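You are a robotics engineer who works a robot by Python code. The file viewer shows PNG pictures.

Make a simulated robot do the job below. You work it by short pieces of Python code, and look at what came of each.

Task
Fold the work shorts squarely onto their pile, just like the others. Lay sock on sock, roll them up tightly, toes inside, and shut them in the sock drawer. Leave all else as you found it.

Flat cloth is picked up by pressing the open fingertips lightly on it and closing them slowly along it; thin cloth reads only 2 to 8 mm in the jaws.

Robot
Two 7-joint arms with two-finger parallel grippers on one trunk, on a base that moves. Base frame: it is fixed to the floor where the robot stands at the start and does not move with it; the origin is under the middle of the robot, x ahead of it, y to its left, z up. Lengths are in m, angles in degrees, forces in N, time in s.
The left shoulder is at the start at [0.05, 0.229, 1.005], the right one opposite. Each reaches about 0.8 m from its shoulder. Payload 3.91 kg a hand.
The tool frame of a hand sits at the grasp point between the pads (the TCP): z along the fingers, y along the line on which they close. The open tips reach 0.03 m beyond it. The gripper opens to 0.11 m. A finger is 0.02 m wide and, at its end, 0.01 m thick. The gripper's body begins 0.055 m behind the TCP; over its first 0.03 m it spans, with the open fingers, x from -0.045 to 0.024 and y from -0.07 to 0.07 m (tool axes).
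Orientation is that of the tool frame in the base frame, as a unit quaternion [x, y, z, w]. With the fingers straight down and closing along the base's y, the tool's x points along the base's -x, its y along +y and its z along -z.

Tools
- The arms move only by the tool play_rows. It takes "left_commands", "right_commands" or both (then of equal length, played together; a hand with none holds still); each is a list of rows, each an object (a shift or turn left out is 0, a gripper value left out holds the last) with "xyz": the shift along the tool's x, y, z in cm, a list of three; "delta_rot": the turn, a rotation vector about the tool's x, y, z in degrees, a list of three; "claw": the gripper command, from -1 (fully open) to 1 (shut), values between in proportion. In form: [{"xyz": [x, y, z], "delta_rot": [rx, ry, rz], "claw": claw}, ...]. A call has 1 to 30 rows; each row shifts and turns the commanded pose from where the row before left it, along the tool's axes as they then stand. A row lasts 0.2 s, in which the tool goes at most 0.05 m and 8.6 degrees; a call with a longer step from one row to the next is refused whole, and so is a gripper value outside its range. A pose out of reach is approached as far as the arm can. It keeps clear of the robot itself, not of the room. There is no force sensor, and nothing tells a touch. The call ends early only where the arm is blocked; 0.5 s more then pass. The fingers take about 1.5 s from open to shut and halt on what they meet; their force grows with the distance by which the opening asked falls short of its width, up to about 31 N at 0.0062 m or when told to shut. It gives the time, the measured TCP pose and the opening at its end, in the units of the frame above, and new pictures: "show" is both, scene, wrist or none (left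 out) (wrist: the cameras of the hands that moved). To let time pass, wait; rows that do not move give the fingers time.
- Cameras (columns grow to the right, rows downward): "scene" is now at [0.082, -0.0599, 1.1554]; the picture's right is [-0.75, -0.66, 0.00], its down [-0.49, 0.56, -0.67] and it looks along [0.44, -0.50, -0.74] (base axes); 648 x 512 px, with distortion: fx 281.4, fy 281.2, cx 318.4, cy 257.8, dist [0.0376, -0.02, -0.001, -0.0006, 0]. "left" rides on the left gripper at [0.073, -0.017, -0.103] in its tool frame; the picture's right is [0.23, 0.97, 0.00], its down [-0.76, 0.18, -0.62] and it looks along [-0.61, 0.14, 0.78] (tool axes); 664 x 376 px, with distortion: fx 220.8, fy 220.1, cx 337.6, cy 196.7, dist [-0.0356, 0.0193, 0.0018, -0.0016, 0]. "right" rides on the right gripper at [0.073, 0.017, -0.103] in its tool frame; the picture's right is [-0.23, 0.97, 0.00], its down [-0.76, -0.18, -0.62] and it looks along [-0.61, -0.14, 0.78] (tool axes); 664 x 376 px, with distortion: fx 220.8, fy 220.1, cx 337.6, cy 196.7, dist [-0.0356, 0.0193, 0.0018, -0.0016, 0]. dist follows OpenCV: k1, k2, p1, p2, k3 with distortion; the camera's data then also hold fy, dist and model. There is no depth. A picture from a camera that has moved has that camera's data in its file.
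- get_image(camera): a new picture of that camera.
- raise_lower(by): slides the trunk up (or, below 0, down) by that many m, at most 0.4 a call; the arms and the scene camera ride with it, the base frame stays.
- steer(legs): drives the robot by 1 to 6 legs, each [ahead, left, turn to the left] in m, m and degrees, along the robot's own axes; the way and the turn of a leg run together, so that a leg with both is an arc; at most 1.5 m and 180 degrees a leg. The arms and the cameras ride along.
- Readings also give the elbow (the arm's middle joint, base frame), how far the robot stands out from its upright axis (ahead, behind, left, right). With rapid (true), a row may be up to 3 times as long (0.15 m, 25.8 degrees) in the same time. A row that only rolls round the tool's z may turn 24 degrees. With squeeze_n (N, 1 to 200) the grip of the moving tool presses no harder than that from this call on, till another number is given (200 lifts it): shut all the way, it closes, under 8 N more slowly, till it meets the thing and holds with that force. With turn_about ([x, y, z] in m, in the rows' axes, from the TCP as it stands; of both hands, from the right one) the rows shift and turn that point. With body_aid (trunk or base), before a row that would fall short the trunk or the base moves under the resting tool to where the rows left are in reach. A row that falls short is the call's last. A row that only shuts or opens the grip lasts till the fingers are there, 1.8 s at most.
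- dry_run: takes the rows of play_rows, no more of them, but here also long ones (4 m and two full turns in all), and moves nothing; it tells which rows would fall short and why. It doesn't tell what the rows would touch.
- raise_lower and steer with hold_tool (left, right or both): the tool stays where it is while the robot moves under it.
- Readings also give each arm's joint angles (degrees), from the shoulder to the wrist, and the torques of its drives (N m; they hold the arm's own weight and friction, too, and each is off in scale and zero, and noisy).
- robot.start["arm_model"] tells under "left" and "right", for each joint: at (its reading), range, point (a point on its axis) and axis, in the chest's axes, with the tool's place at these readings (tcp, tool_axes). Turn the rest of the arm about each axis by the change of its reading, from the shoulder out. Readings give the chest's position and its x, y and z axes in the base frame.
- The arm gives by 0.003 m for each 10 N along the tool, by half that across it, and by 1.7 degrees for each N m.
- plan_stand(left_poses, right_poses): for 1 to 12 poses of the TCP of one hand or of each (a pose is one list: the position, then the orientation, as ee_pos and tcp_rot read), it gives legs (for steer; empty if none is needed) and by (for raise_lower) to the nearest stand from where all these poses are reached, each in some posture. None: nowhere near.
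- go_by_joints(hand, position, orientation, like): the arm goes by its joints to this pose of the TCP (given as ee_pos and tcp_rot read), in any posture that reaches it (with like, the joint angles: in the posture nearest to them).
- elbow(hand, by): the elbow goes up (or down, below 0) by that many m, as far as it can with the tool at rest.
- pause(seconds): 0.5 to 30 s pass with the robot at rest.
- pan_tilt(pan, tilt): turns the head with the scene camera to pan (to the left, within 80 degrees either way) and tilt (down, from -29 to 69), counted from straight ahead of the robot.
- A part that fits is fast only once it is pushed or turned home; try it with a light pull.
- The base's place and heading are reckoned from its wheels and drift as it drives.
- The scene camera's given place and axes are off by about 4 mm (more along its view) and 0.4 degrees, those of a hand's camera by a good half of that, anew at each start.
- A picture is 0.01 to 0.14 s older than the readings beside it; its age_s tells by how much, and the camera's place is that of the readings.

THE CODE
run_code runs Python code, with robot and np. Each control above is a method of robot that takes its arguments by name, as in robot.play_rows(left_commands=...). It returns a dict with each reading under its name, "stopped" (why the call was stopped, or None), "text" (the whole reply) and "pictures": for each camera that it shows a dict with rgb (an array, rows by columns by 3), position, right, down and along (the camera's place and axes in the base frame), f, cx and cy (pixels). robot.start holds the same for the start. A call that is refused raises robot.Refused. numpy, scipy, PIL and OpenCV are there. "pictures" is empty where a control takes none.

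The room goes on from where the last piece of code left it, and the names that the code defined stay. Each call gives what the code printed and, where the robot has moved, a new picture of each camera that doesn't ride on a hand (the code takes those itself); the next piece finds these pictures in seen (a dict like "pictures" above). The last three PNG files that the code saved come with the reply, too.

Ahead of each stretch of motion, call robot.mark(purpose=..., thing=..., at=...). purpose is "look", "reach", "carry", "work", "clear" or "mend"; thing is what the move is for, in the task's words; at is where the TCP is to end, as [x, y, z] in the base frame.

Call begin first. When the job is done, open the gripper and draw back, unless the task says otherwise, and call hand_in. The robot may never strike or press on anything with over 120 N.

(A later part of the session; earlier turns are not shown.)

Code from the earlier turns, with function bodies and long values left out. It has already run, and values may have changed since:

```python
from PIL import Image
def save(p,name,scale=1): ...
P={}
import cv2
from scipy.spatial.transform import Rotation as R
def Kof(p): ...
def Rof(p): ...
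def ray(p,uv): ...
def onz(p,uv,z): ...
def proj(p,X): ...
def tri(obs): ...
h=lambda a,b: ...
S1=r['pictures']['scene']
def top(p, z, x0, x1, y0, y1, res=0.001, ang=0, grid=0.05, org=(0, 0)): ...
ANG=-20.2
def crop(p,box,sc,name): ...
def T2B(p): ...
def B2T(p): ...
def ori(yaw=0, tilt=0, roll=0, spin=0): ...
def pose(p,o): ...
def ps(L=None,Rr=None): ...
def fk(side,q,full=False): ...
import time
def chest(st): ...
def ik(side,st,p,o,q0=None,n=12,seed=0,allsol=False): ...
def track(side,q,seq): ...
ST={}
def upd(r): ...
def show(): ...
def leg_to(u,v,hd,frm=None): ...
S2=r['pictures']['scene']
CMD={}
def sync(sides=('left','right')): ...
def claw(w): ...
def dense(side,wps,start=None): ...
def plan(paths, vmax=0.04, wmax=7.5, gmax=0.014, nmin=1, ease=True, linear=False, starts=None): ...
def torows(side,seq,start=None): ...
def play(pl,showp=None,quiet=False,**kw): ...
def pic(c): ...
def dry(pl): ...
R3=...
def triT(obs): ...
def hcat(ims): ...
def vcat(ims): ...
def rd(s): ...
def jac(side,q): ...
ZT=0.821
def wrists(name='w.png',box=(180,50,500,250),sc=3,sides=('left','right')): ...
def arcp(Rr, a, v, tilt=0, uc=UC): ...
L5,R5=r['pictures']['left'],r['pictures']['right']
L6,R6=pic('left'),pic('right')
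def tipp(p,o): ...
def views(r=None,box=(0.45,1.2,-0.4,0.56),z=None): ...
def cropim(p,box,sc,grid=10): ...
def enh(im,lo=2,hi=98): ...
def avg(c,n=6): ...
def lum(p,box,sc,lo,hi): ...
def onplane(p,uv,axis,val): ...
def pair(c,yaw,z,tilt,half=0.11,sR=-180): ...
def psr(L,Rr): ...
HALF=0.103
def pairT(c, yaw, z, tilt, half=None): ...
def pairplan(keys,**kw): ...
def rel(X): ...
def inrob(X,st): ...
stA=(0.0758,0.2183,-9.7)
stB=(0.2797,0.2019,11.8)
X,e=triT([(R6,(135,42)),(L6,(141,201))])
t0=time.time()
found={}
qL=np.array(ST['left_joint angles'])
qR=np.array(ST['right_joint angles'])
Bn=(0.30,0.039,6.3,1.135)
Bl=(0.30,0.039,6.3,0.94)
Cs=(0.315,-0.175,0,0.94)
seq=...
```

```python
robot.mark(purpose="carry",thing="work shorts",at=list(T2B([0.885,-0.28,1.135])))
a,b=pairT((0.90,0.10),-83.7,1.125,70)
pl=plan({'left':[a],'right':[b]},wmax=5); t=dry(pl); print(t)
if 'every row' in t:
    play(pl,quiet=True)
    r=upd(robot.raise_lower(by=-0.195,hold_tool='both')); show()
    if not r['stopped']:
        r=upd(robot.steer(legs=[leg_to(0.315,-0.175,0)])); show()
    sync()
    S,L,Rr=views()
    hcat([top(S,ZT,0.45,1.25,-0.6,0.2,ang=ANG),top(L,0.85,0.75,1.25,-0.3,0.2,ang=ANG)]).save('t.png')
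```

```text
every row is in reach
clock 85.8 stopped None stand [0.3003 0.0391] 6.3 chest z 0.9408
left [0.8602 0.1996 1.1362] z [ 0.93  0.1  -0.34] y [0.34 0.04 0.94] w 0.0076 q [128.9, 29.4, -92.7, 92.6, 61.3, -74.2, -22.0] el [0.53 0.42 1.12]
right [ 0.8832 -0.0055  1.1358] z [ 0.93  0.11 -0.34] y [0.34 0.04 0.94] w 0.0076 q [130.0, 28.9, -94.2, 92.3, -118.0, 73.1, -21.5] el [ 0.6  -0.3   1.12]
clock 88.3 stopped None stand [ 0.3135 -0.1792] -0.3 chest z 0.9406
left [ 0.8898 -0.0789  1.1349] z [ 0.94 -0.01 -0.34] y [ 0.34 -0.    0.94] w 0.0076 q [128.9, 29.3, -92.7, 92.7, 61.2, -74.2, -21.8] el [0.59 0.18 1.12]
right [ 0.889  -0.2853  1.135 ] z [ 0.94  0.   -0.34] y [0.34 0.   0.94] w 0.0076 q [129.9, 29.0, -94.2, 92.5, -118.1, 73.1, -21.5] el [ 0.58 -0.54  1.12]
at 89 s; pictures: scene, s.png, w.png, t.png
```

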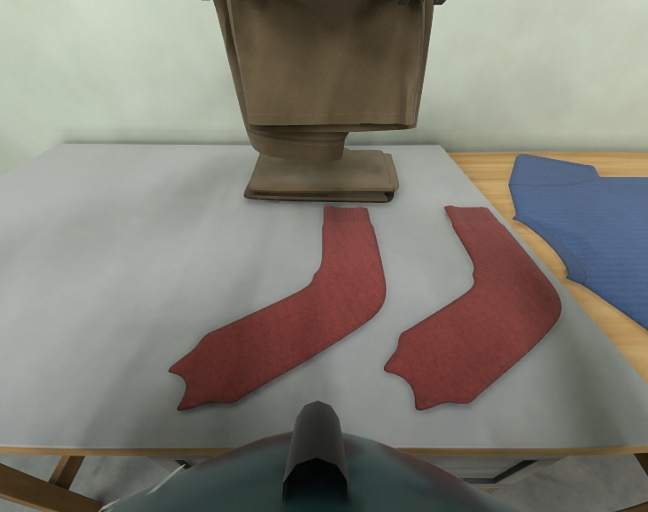

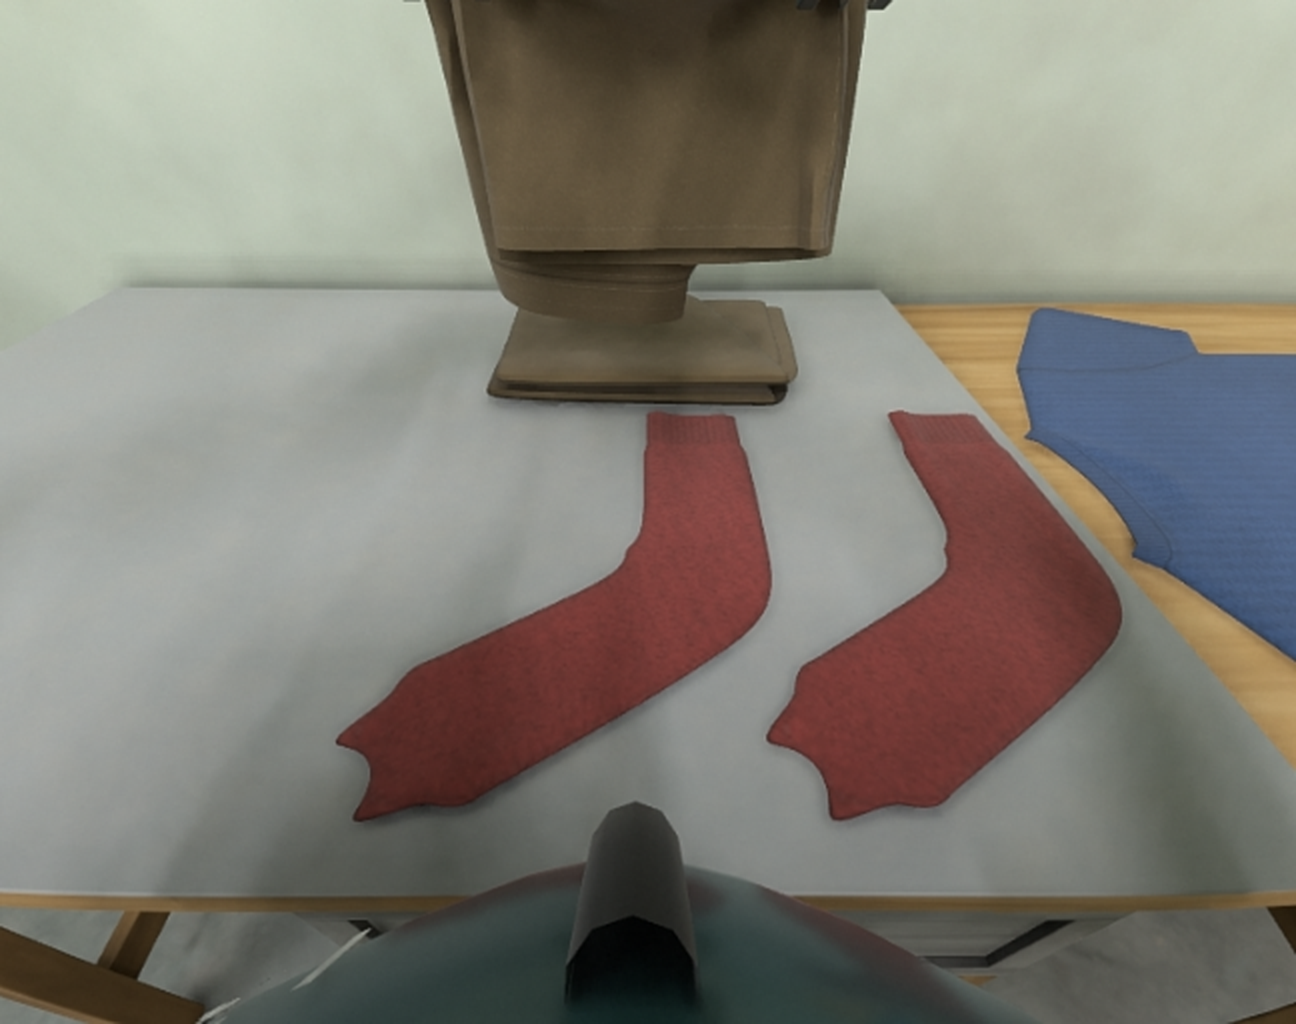

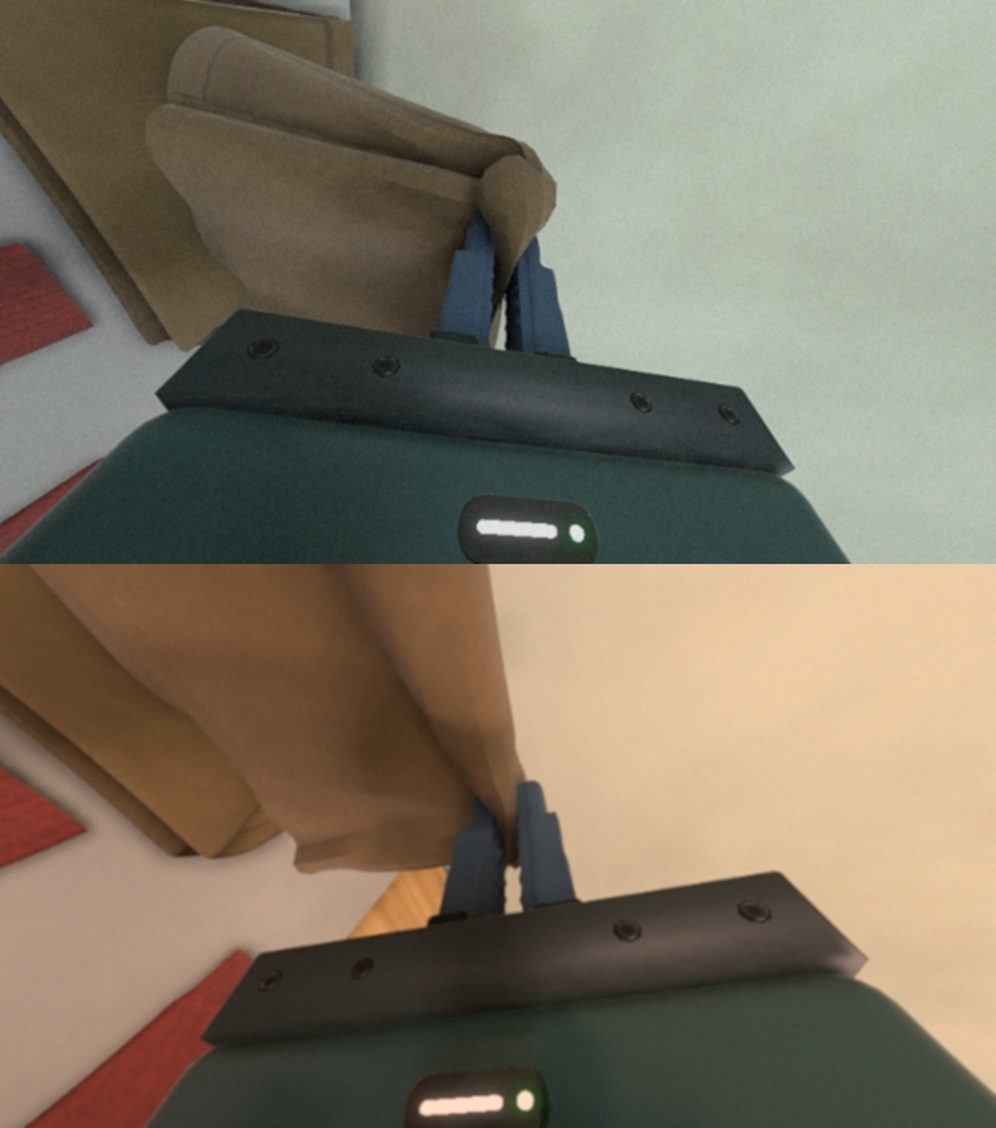

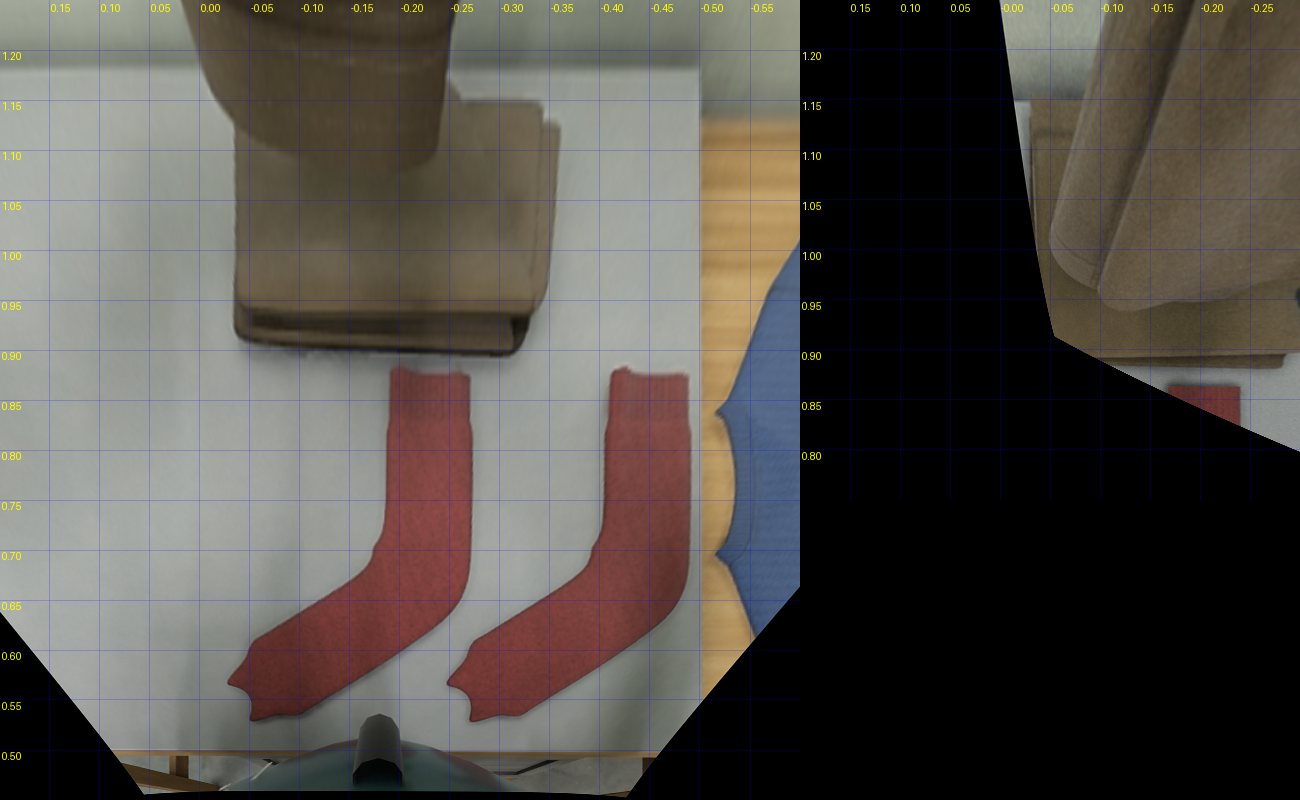

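```python
c=np.array([0.918,-0.182,1.125])
for n,o in (('hem L',[(L,(158/1.5,110/1.5)),(S,h(500,249))]),('waist L',[(L,(200/1.5,32/1.5)),(S,h(506,298))]),('hem R',[(Rr,(298/1.5,(868-564)/1.5)),(S,h(824,257))])):
    X,e=triT(o); print(n,X-c,e)
print('pile near-right top',triT([(S,h(794,378)),(L,(186/1.5,349/1.5)),(Rr,(212/1.5,(856-564)/1.5))]))
print('pile near-right bottom',triT([(S,h(783,402)),(L,(157/1.5,343/1.5)),(Rr,(176/1.5,(855-564)/1.5))]))
print('cuff',triT([(S,h(648,413)),(L,(22/1.5,243/1.5))]),triT([(S,h(735,417)),(L,(93/1.5,325/1.5)),(Rr,(86/1.5,(830-564)/1.5))]))
print('pile far-left',B2T(onz(L,[(352/1.5,20/1.5)],0.85)),B2T(onz(L,[(352/1.5,20/1.5)],0.845)),'table back',B2T(onz(L,[(350/1.5,3/1.5)],ZT)))
cropim(S,(230,110,430,215),6).save('c.png')
```

```text
hem L [-0.0199  0.1113 -0.1696] [3.7 3.7]
waist L [ 0.0551  0.1307 -0.2364] [4.4 4.4]
hem R [-0.0051 -0.1498 -0.1789] [1.5 1.5]
pile near-right top (array([ 0.9113, -0.3256,  0.8359]), array([4.9, 5. , 2.2]))
pile near-right bottom (array([ 0.8997, -0.3159,  0.8179]), array([4.8, 3.3, 2.2]))
cuff (array([ 0.8725, -0.1876,  0.823 ]), array([4.1, 4.1])) (array([ 0.875 , -0.2695,  0.817 ]), array([3. , 4.2, 1.5]))
pile far-left [[ 1.1521 -0.0294  0.85  ]] [[ 1.1582 -0.0299  0.845 ]] table back [[ 1.1852 -0.0172  0.821 ]]
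at 89 s; pictures: c.png
```

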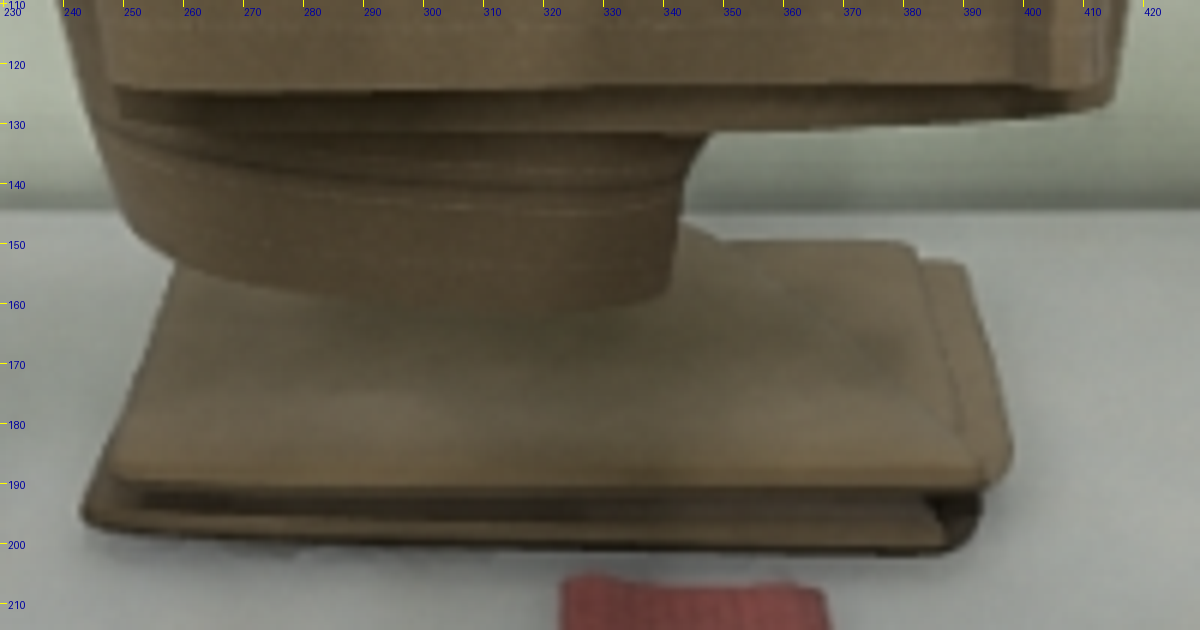

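```python
VP=-0.181
pl=pairplan([(0.918,VP,-90,1.125,70),(1.06,VP,-90,1.12,76),(1.136,VP,-90,1.10,79)],vmax=0.025,wmax=5)
last={s:pl[s][-1] for s in pl}
p2=pairplan([(1.136,VP,-90,1.10,79),(1.124,VP,-90,1.078,76),(1.10,VP,-90,1.052,72)],vmax=0.01,wmax=3,starts=last,ease=False)
for s in pl: pl[s]+= [pl[s][-1]]*3+p2[s]
t=dry(pl);print(len(pl['left']),t)
def views2():
    S=pic('scene'); L=pic('left'); Rr=pic('right')
    cropim(S,(200,0,460,230),4.5,20).save('s.png'); vcat([Image.fromarray(p['rgb']).crop((0,0,450,290)) for p in(L,Rr)]).resize((1035,1334),Image.BICUBIC).save('w.png'); return S,L,Rr
if 'every row' in t:
    robot.mark(purpose="carry",thing="work shorts",at=list(T2B([0.915,VP-HALF,0.89])))
    play(pl); S,L,Rr=views2()
```

```text
18 every row is in reach
clock 92.9 stopped None stand [ 0.3134 -0.1789] -0.3 chest z 0.9404
left [ 1.0711 -0.0766  1.0615] z [ 0.95  0.01 -0.31] y [ 0.31 -0.    0.95] w 0.0076 q [111.7, 12.0, -96.6, 50.4, 54.3, -49.3, -34.5] el [0.65 0.09 1.05]
right [ 1.0715 -0.2831  1.0611] z [ 0.95 -0.   -0.31] y [0.31 0.   0.95] w 0.0076 q [111.7, 11.0, -97.0, 49.3, -124.7, 48.4, -35.2] el [ 0.65 -0.45  1.05]
left off mm [-0.3  1.4  0.2] deg 0.4 tq [23.19, -0.47, 5.21, -0.67, -1.14, 0.59, -0.27]
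right off mm [ 0.   0.9 -0.2] deg 0.3 tq [17.63, 1.02, 4.62, -2.04, -0.64, -0.67, 0.16]
at 93 s; pictures: scene, s.png, w.png
```

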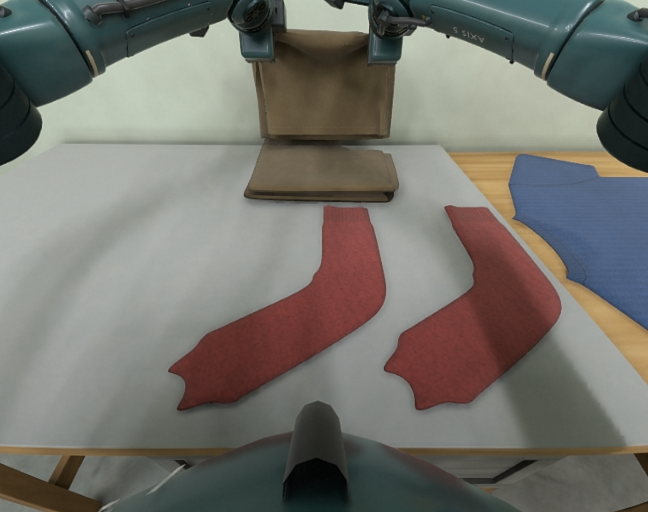

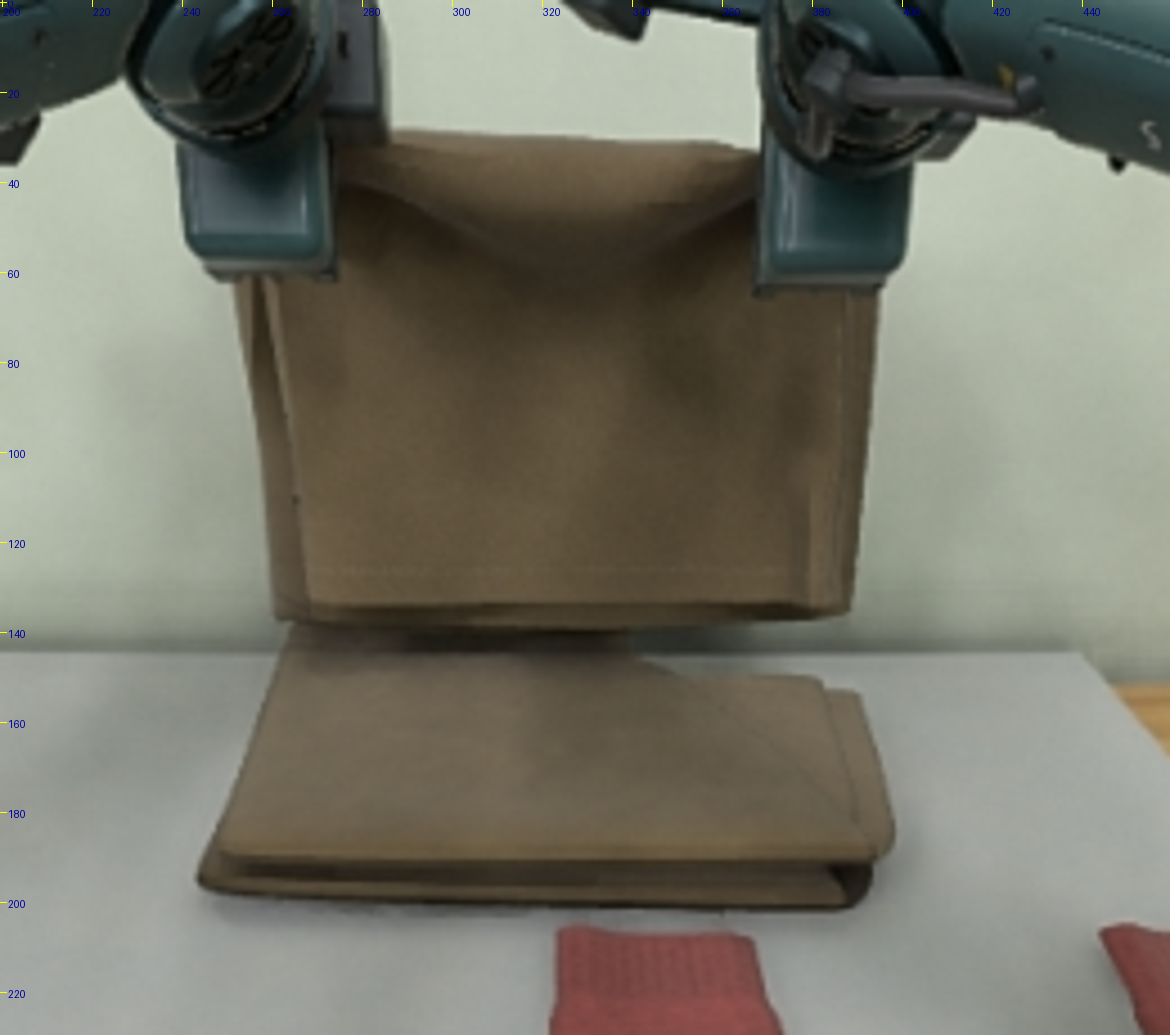

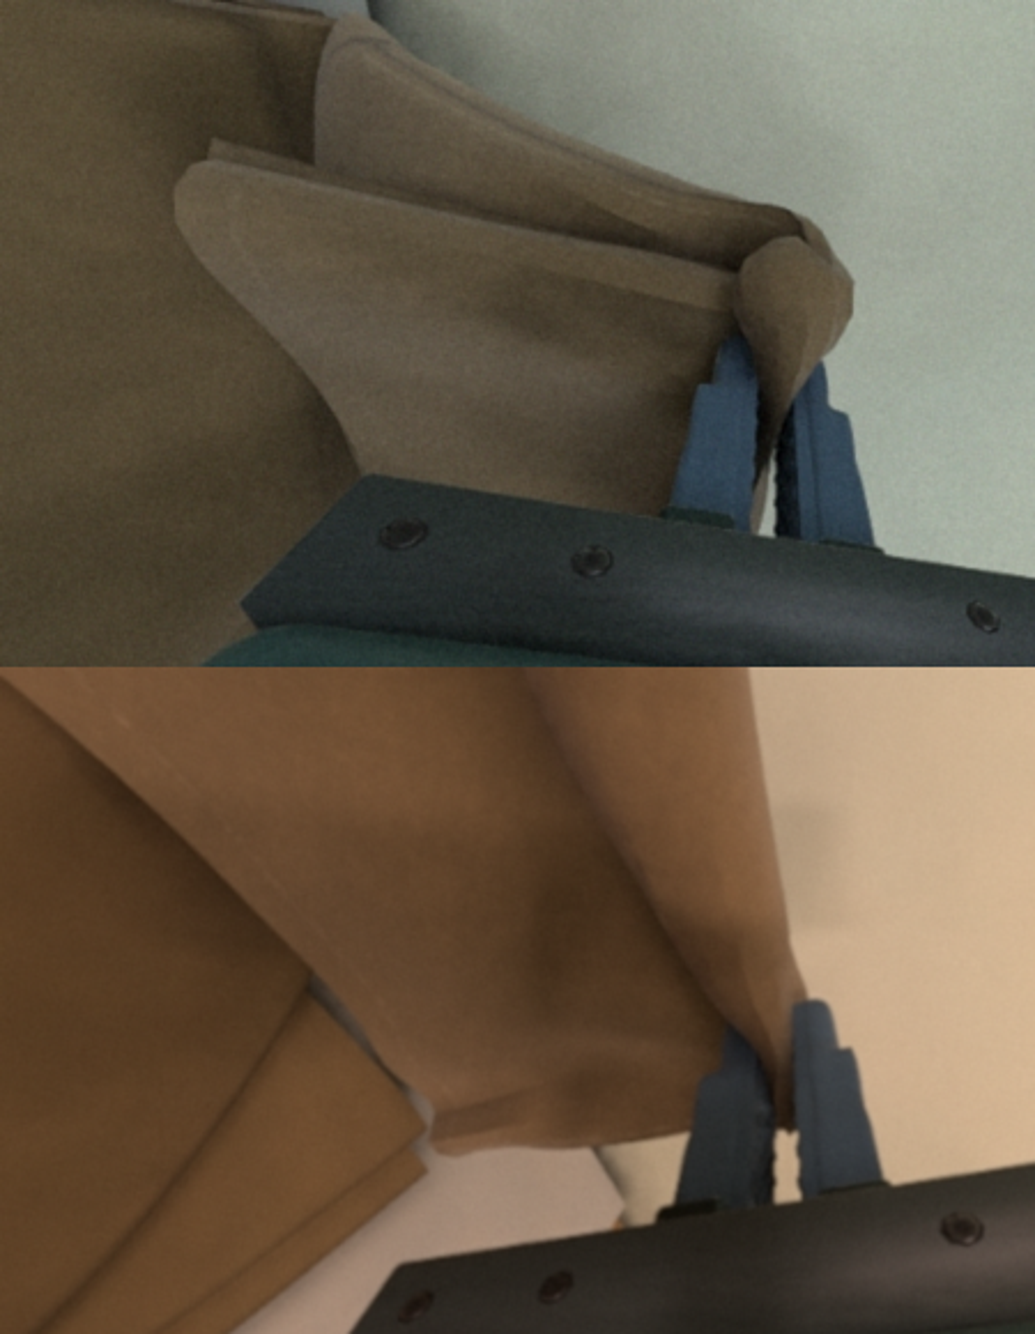

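```python
def warp(p,O,ex,ey,nx,ny,res):
    # plane in table axes: O top-left, ex to the right, ey down
    X,Y=np.meshgrid(np.arange(nx)*res,np.arange(ny)*res)
    W=T2B((np.array(O)+X[...,None]*np.array(ex)+Y[...,None]*np.array(ey)).reshape(-1,3))
    C=(W-np.array(p['position']))@Rof(p)
    x=C[:,0]/C[:,2];y=C[:,1]/C[:,2];r2=x*x+y*y;k1,k2,p1,p2,k3=p['dist'];f=1+k1*r2+k2*r2*r2
    u=p['f']*(x*f+2*p1*x*y+p2*(r2+2*x*x))+p['cx']; v=p['fy']*(y*f+p1*(r2+2*y*y)+2*p2*x*y)+p['cy']
    bad=(C[:,2]<0.005)|(r2>3.6);u[bad]=-10;v[bad]=-10
    return Image.fromarray(cv2.remap(p['rgb'],u.reshape(X.shape).astype('f4'),v.reshape(X.shape).astype('f4'),cv2.INTER_CUBIC))
def virt(p,d,f=350,W=900,H=700):
    # upright virtual view from the same place, looking along d (table axes)
    d=np.array(d,float);d/=np.linalg.norm(d); rt=np.cross(d,[0,0,1.]);rt/=np.linalg.norm(rt);dn=np.cross(d,rt)
    return warp(p,B2T(p['position'])+d-rt*W/2/f-dn*H/2/f,rt,dn,W,H,1/f)
print('hem L',triT([(L,(195/2.3,166/2.3)),(S,(268.5,133.5))]),'hem L2',triT([(L,(213/2.3,140/2.3)),(S,(268.5,137))]))
print('hem R',triT([(Rr,(433/2.3,(1135-667)/2.3)),(S,(384,133))]))
print('waist L on pile',B2T(onz(L,[(335/2.3,20/2.3),(362/2.3,14/2.3)],0.85)))
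virt(L,(0.55,-0.35,-0.75),f=450).save('c.png')
```

```text
hem L (array([ 1.0754, -0.0687,  0.8826]), array([4.1, 4.1])) hem L2 (array([ 1.0887, -0.0656,  0.8707]), array([4., 4.]))
hem R (array([ 1.0901, -0.325 ,  0.8786]), array([5.2, 5.2]))
waist L on pile [[ 1.1498 -0.0302  0.85  ]
 [ 1.1608 -0.0269  0.85  ]]
at 93 s; pictures: c.png
```

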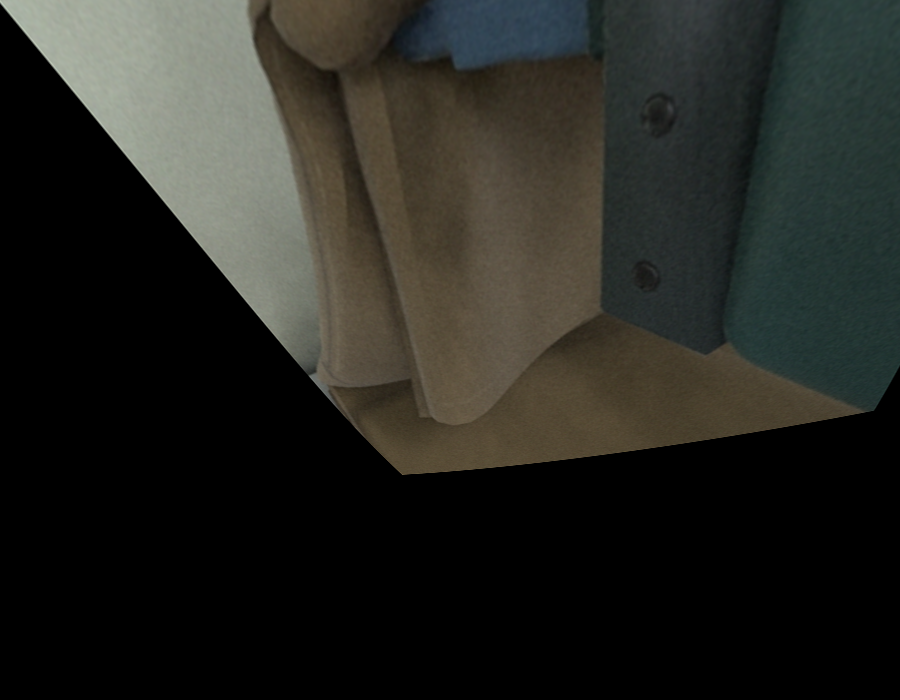

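```python
pl=pairplan([(1.10,VP,-90,1.052,72),(1.104,VP,-90,1.024,72),(1.085,VP,-90,1.013,71),(1.058,VP,-90,0.998,69),(1.028,VP,-90,0.974,67)],vmax=0.009,wmax=3)
t=dry(pl);print(len(pl['left']),t)
if 'every row' in t:
    play(pl); S,L,Rr=views2(); virt(L,(0.55,-0.4,-0.65),f=400).save('c.png')
```

```text
14 every row is in reach
clock 98.3 stopped None stand [ 0.3134 -0.1789] -0.3 chest z 0.9408
left [ 1.0001 -0.0766  0.9859] z [ 0.92  0.   -0.39] y [0.39 0.   0.92] w 0.0076 q [110.5, 24.4, -99.1, 80.6, 46.8, -59.9, -17.7] el [0.64 0.16 1.04]
right [ 1.     -0.2834  0.9864] z [ 0.92 -0.   -0.39] y [0.39 0.   0.92] w 0.0076 q [111.7, 23.6, -101.0, 79.9, -131.9, 58.4, -17.2] el [ 0.64 -0.52  1.04]
left off mm [-0.3  1.4  0.2] deg 0.4 tq [20.55, -2.34, 7.11, -1.34, -1.27, 0.33, -0.36]
right off mm [-0.4  0.6  0.7] deg 0.2 tq [15.68, 0.43, 6.24, -2.34, -0.7, -0.33, 0.16]
at 98 s; pictures: scene, s.png, w.png, c.png
```

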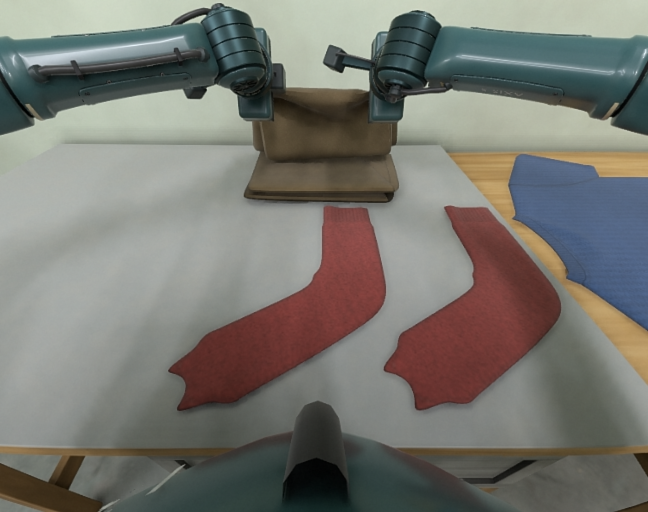

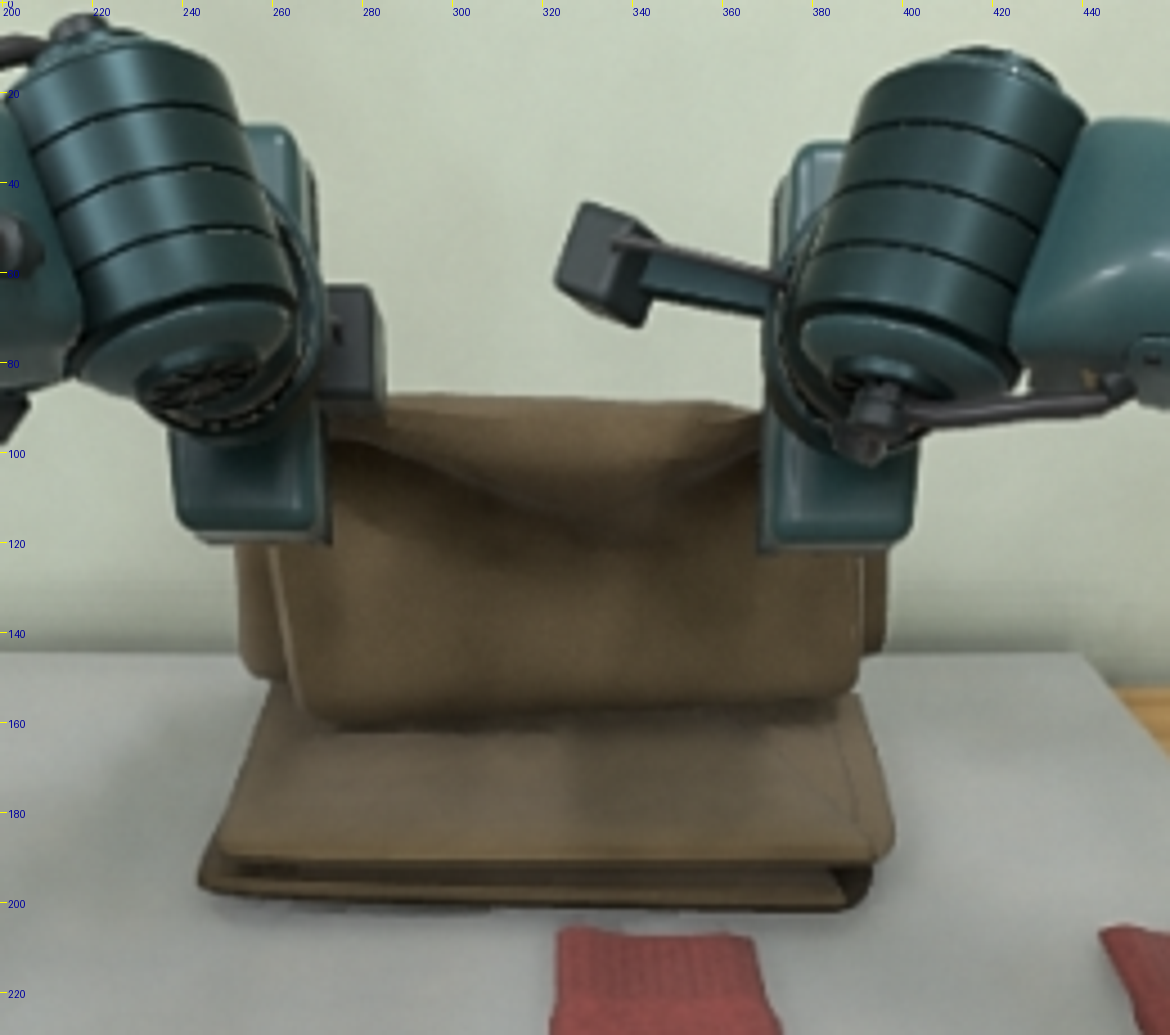

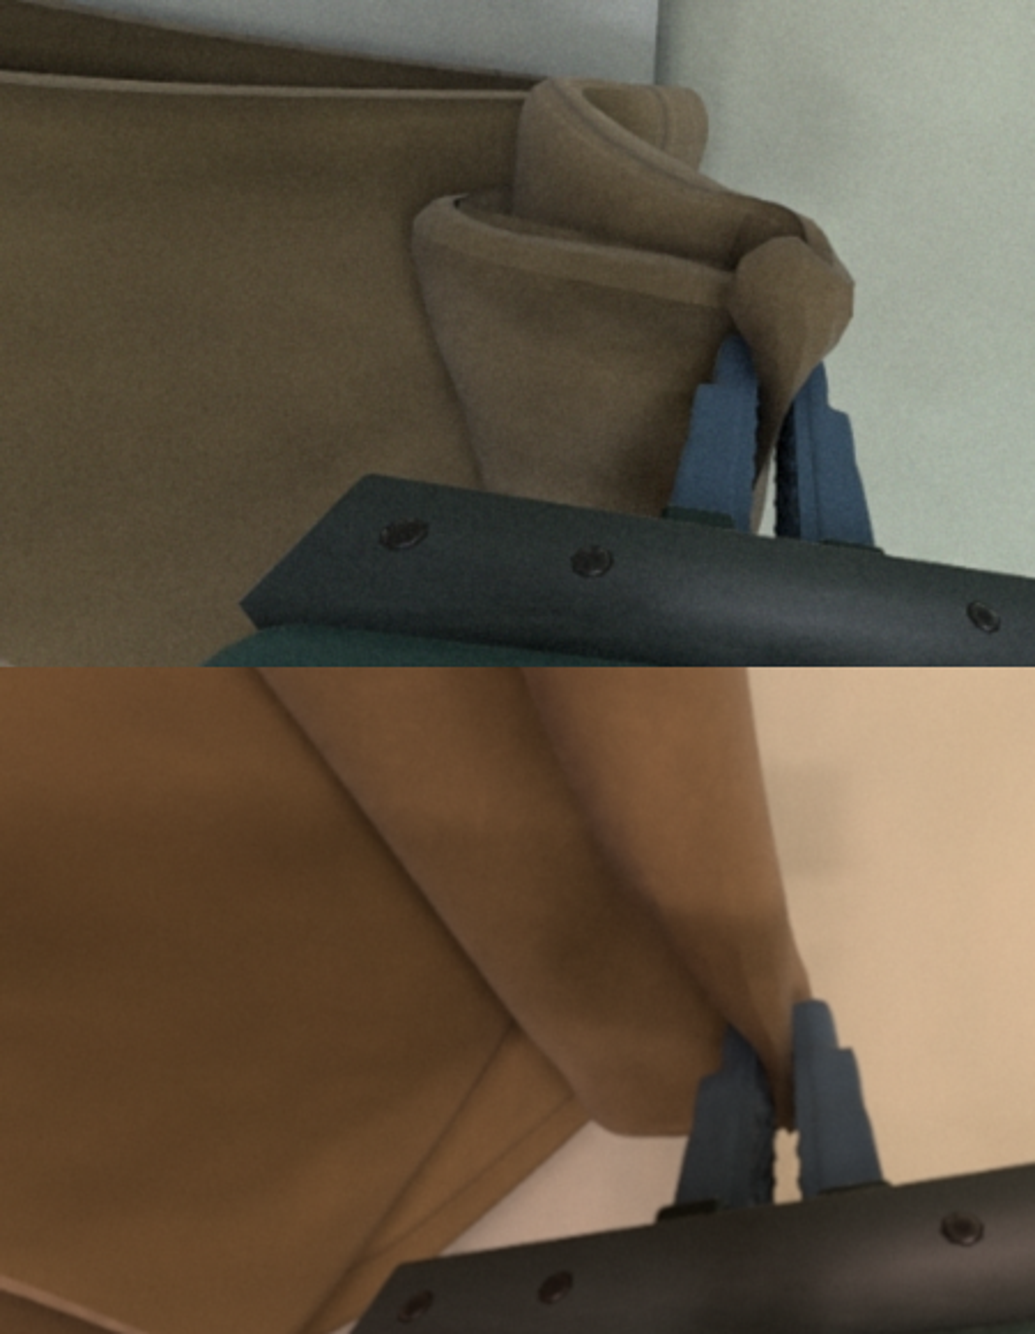

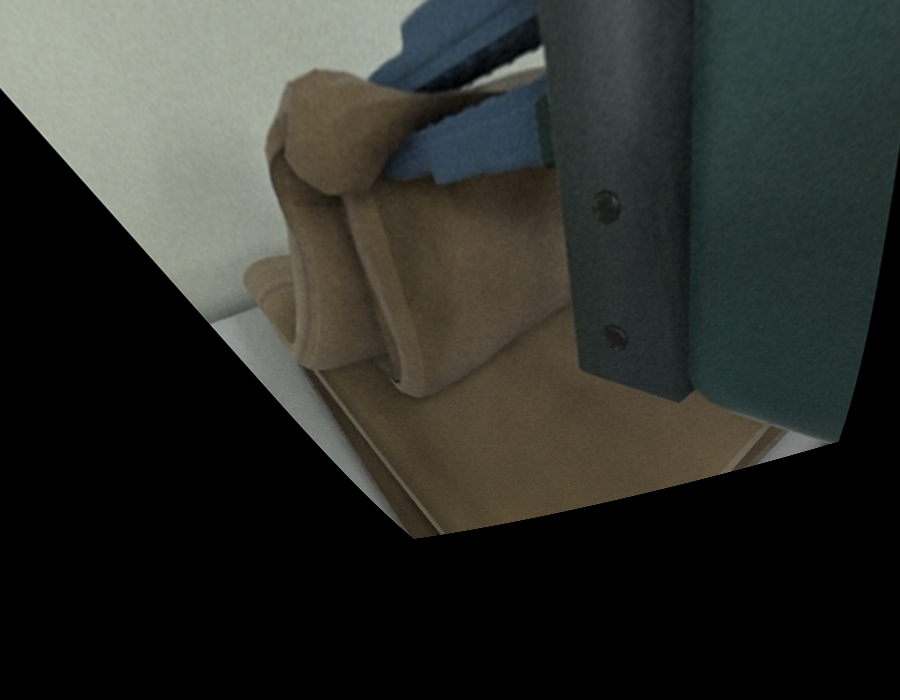

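```python
pl=pairplan([(1.028,VP,-90,0.974,67),(0.99,VP,-90,0.935,65),(0.96,VP,-90,0.899,63),(0.938,VP,-90,0.868,62)],vmax=0.014,wmax=3)
t=dry(pl);print(len(pl['left']),t)
if 'every row' in t:
    play(pl); S,L,Rr=views2(); hcat([top(L,0.86,0.85,1.22,-0.25,0.03,res=0.0006,ang=ANG,grid=0.02),top(S,0.86,0.85,1.22,-0.38,0.03,res=0.0006,ang=ANG,grid=0.02)]).save('c.png')
```

```text
10 every row is in reach
clock 101.0 stopped None stand [ 0.3134 -0.1788] -0.3 chest z 0.9408
left [ 0.9096 -0.0774  0.8868] z [ 0.89  0.   -0.46] y [0.46 0.   0.89] w 0.0074 q [106.1, 32.5, -103.6, 106.1, 38.0, -69.9, -0.9] el [0.63 0.2  1.01]
right [ 0.9098 -0.2831  0.884 ] z [ 0.88 -0.   -0.47] y [0.47 0.   0.88] w 0.0076 q [107.2, 31.6, -105.2, 105.5, -141.0, 68.5, -0.5] el [ 0.63 -0.56  1.02]
left off mm [-1.9  0.6  4.7] deg 0.9 tq [12.33, -1.91, 3.68, 0.12, 0.24, -0.03, -0.3]
right off mm [-1.7  0.9  1.9] deg 0.2 tq [12.25, 1.42, 5.06, -1.63, -0.38, 0.2, 0.2]
at 101 s; pictures: scene, s.png, w.png, c.png
```

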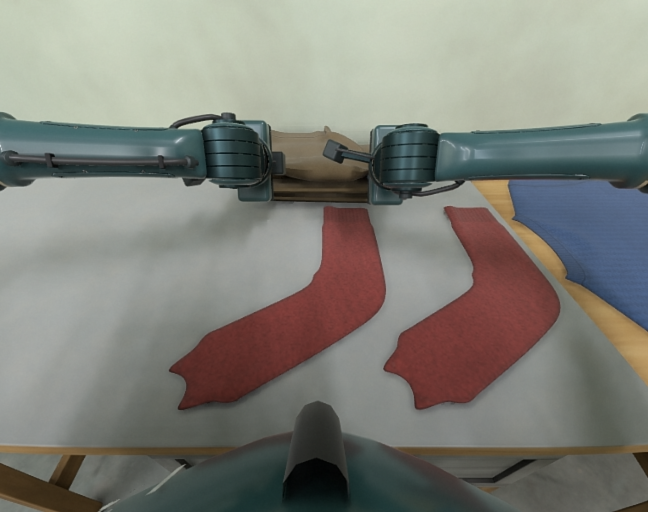

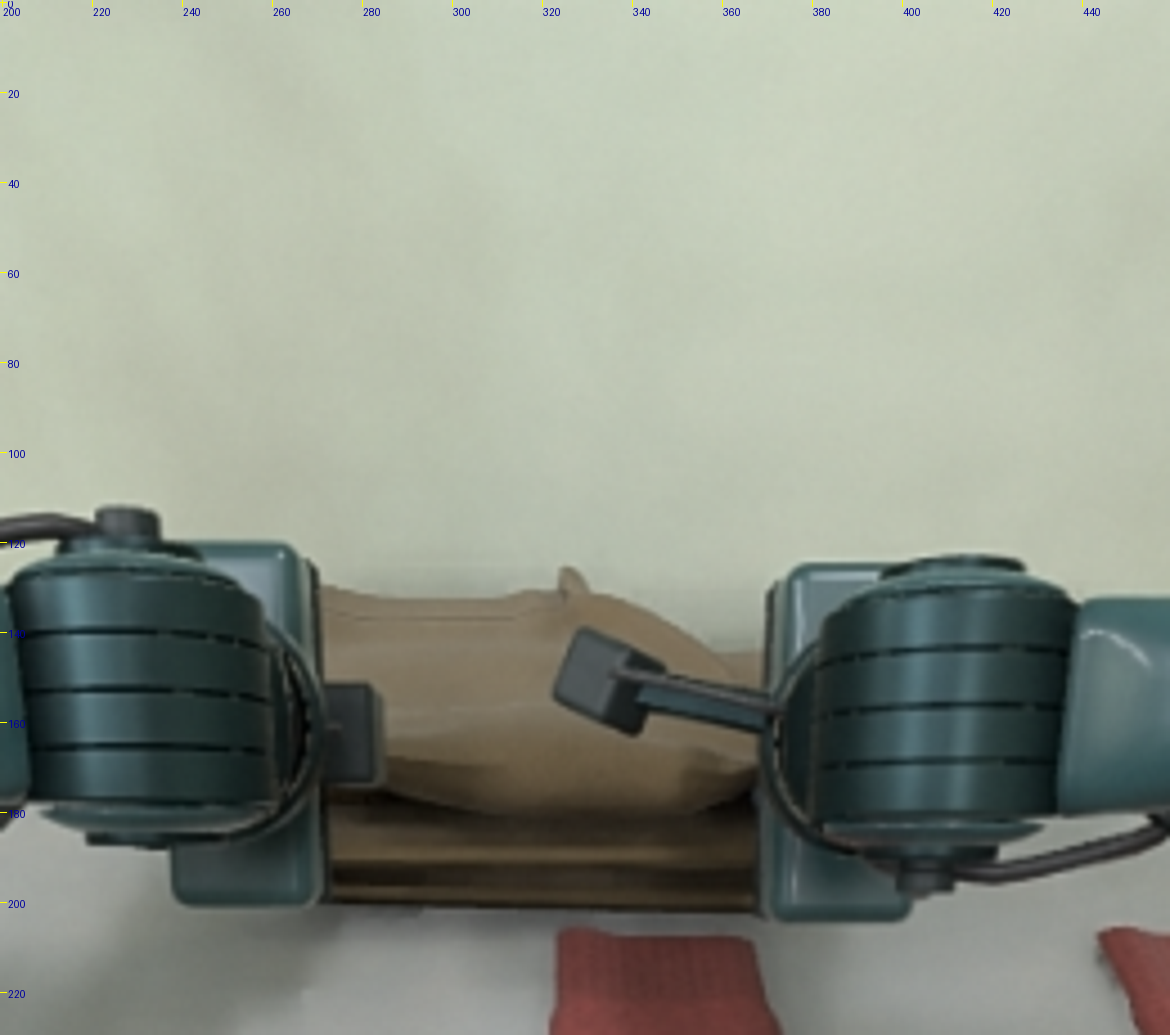

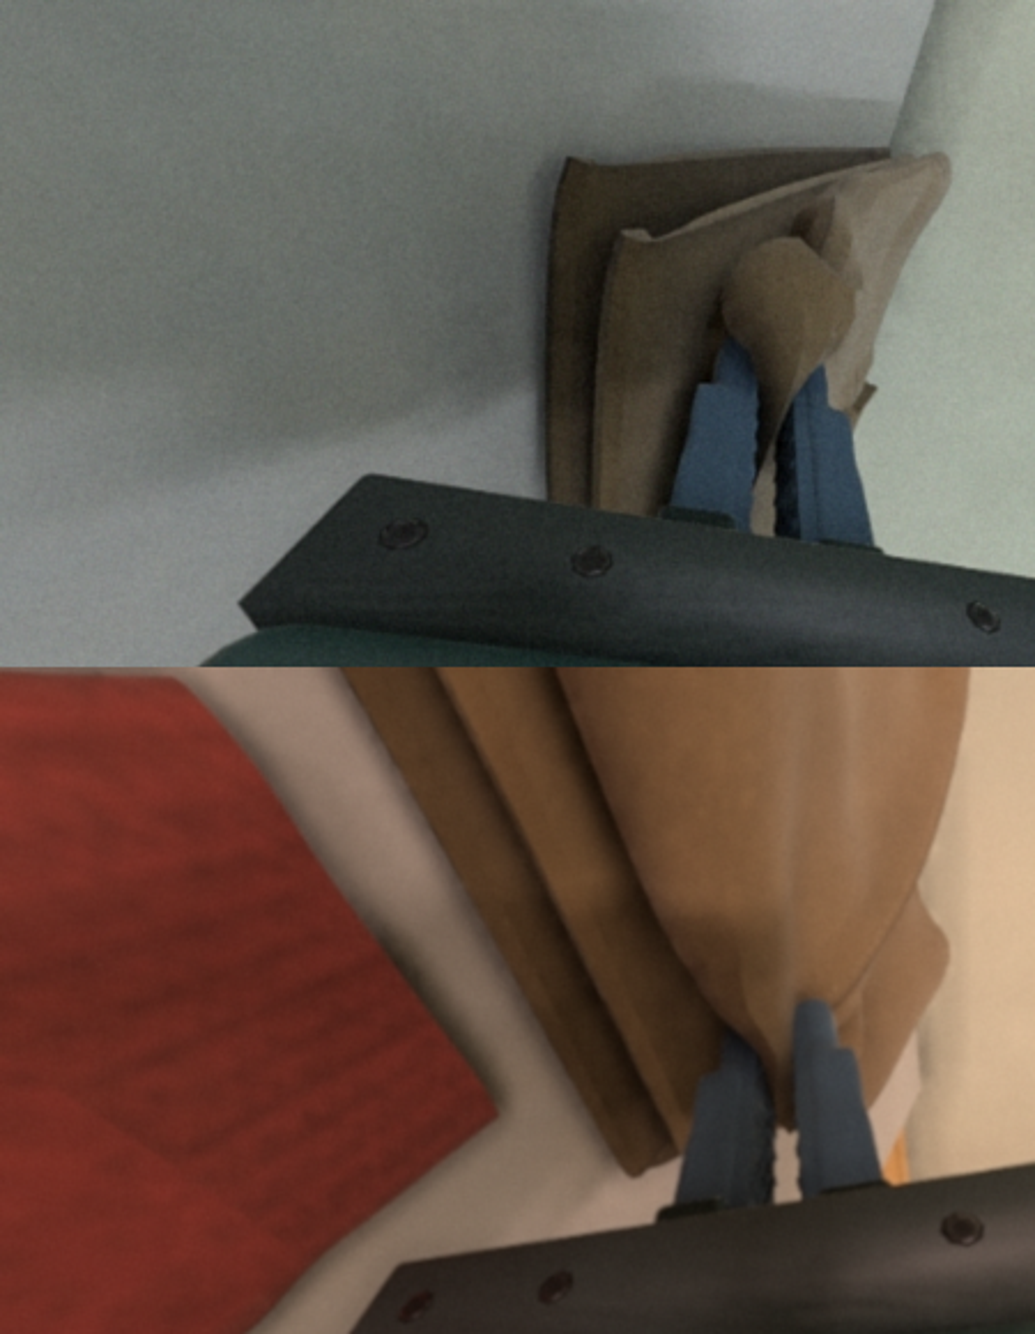

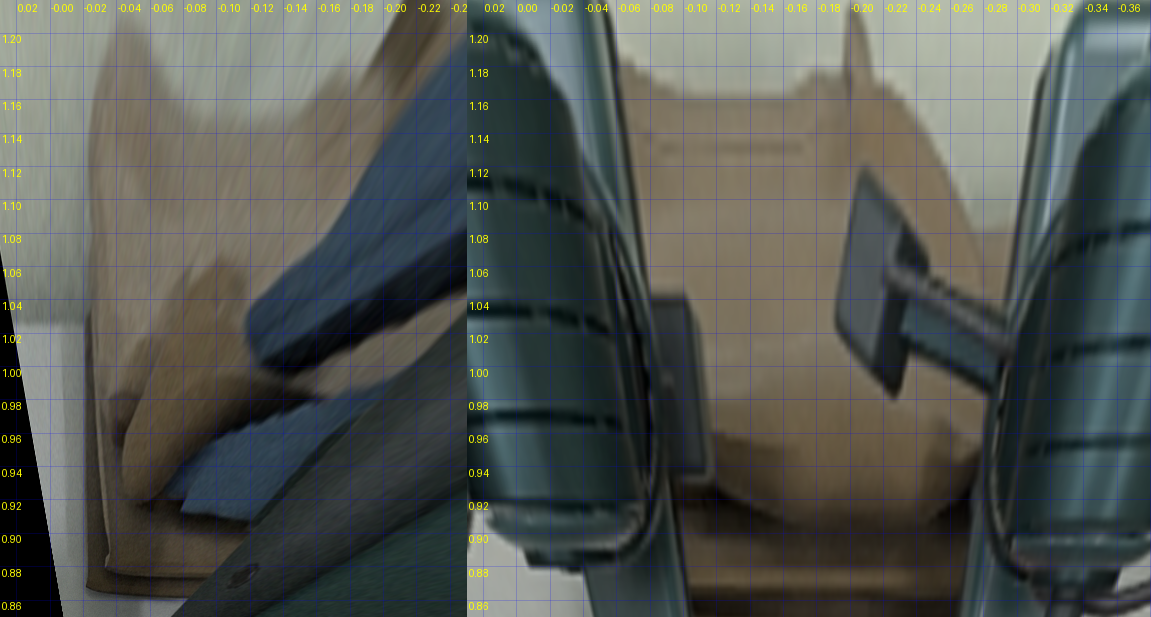

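```python
robot.mark(purpose="clear",thing="work shorts",at=list(T2B([0.78,-0.29,0.96])))
w={}
for s in('left','right'):
    p,o,_=CMD[s]; y=B2T(o.apply([0,1,0])); p0=p+np.array([0,0,0.005])
    p1=p0+y*0.014
    w[s]=[(p0,o,0.008),(p1,o,0.036),(p1+np.array([-0.03,0,0.004]),o,0.036),(p1+np.array([-0.07,0,0.016]),o,0.04)]
pl=plan(w,vmax=0.012,gmax=0.009,ease=False,linear=True)
last={s:pl[s][-1] for s in pl}
p2=plan({'left':[([0.80,-0.03,0.975],ori(yaw=-90,roll=45),0.05)],'right':[([0.80,-0.36,0.975],ori(yaw=-90,roll=45),0.05)]},starts=last,vmax=0.03)
for s in pl: pl[s]+=p2[s]
t=dry(pl);print(len(pl['left']),t)
if 'every row' in t:
    play(pl); S,L,Rr=views2(); cropim(S,(220,100,430,220),5.5).save('c.png')
```

```text
15 every row is in reach
clock 104.7 stopped None stand [ 0.3134 -0.1789] -0.3 chest z 0.9416
left [ 0.7993 -0.03    0.9754] z [ 0.7   0.   -0.71] y [0.71 0.   0.7 ] w 0.0506 q [120.8, 44.3, -91.8, 116.9, 75.7, -84.7, -16.1] el [0.57 0.25 1.06]
right [ 0.7998 -0.3587  0.9763] z [ 0.7  -0.   -0.71] y [ 0.71 -0.    0.7 ] w 0.0497 q [122.9, 48.8, -94.4, 117.5, -103.1, 81.8, -20.0] el [ 0.55 -0.63  1.06]
left off mm [-0.7 -0.   0.4] deg 0.4 tq [14.0, -2.65, 6.28, -2.31, -0.97, 0.18, -0.5]
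right off mm [-0.2  1.3  1.3] deg 0.3 tq [10.32, -1.62, 5.8, -2.32, -0.65, -0.21, 0.25]
at 105 s; pictures: scene, s.png, w.png, c.png
```

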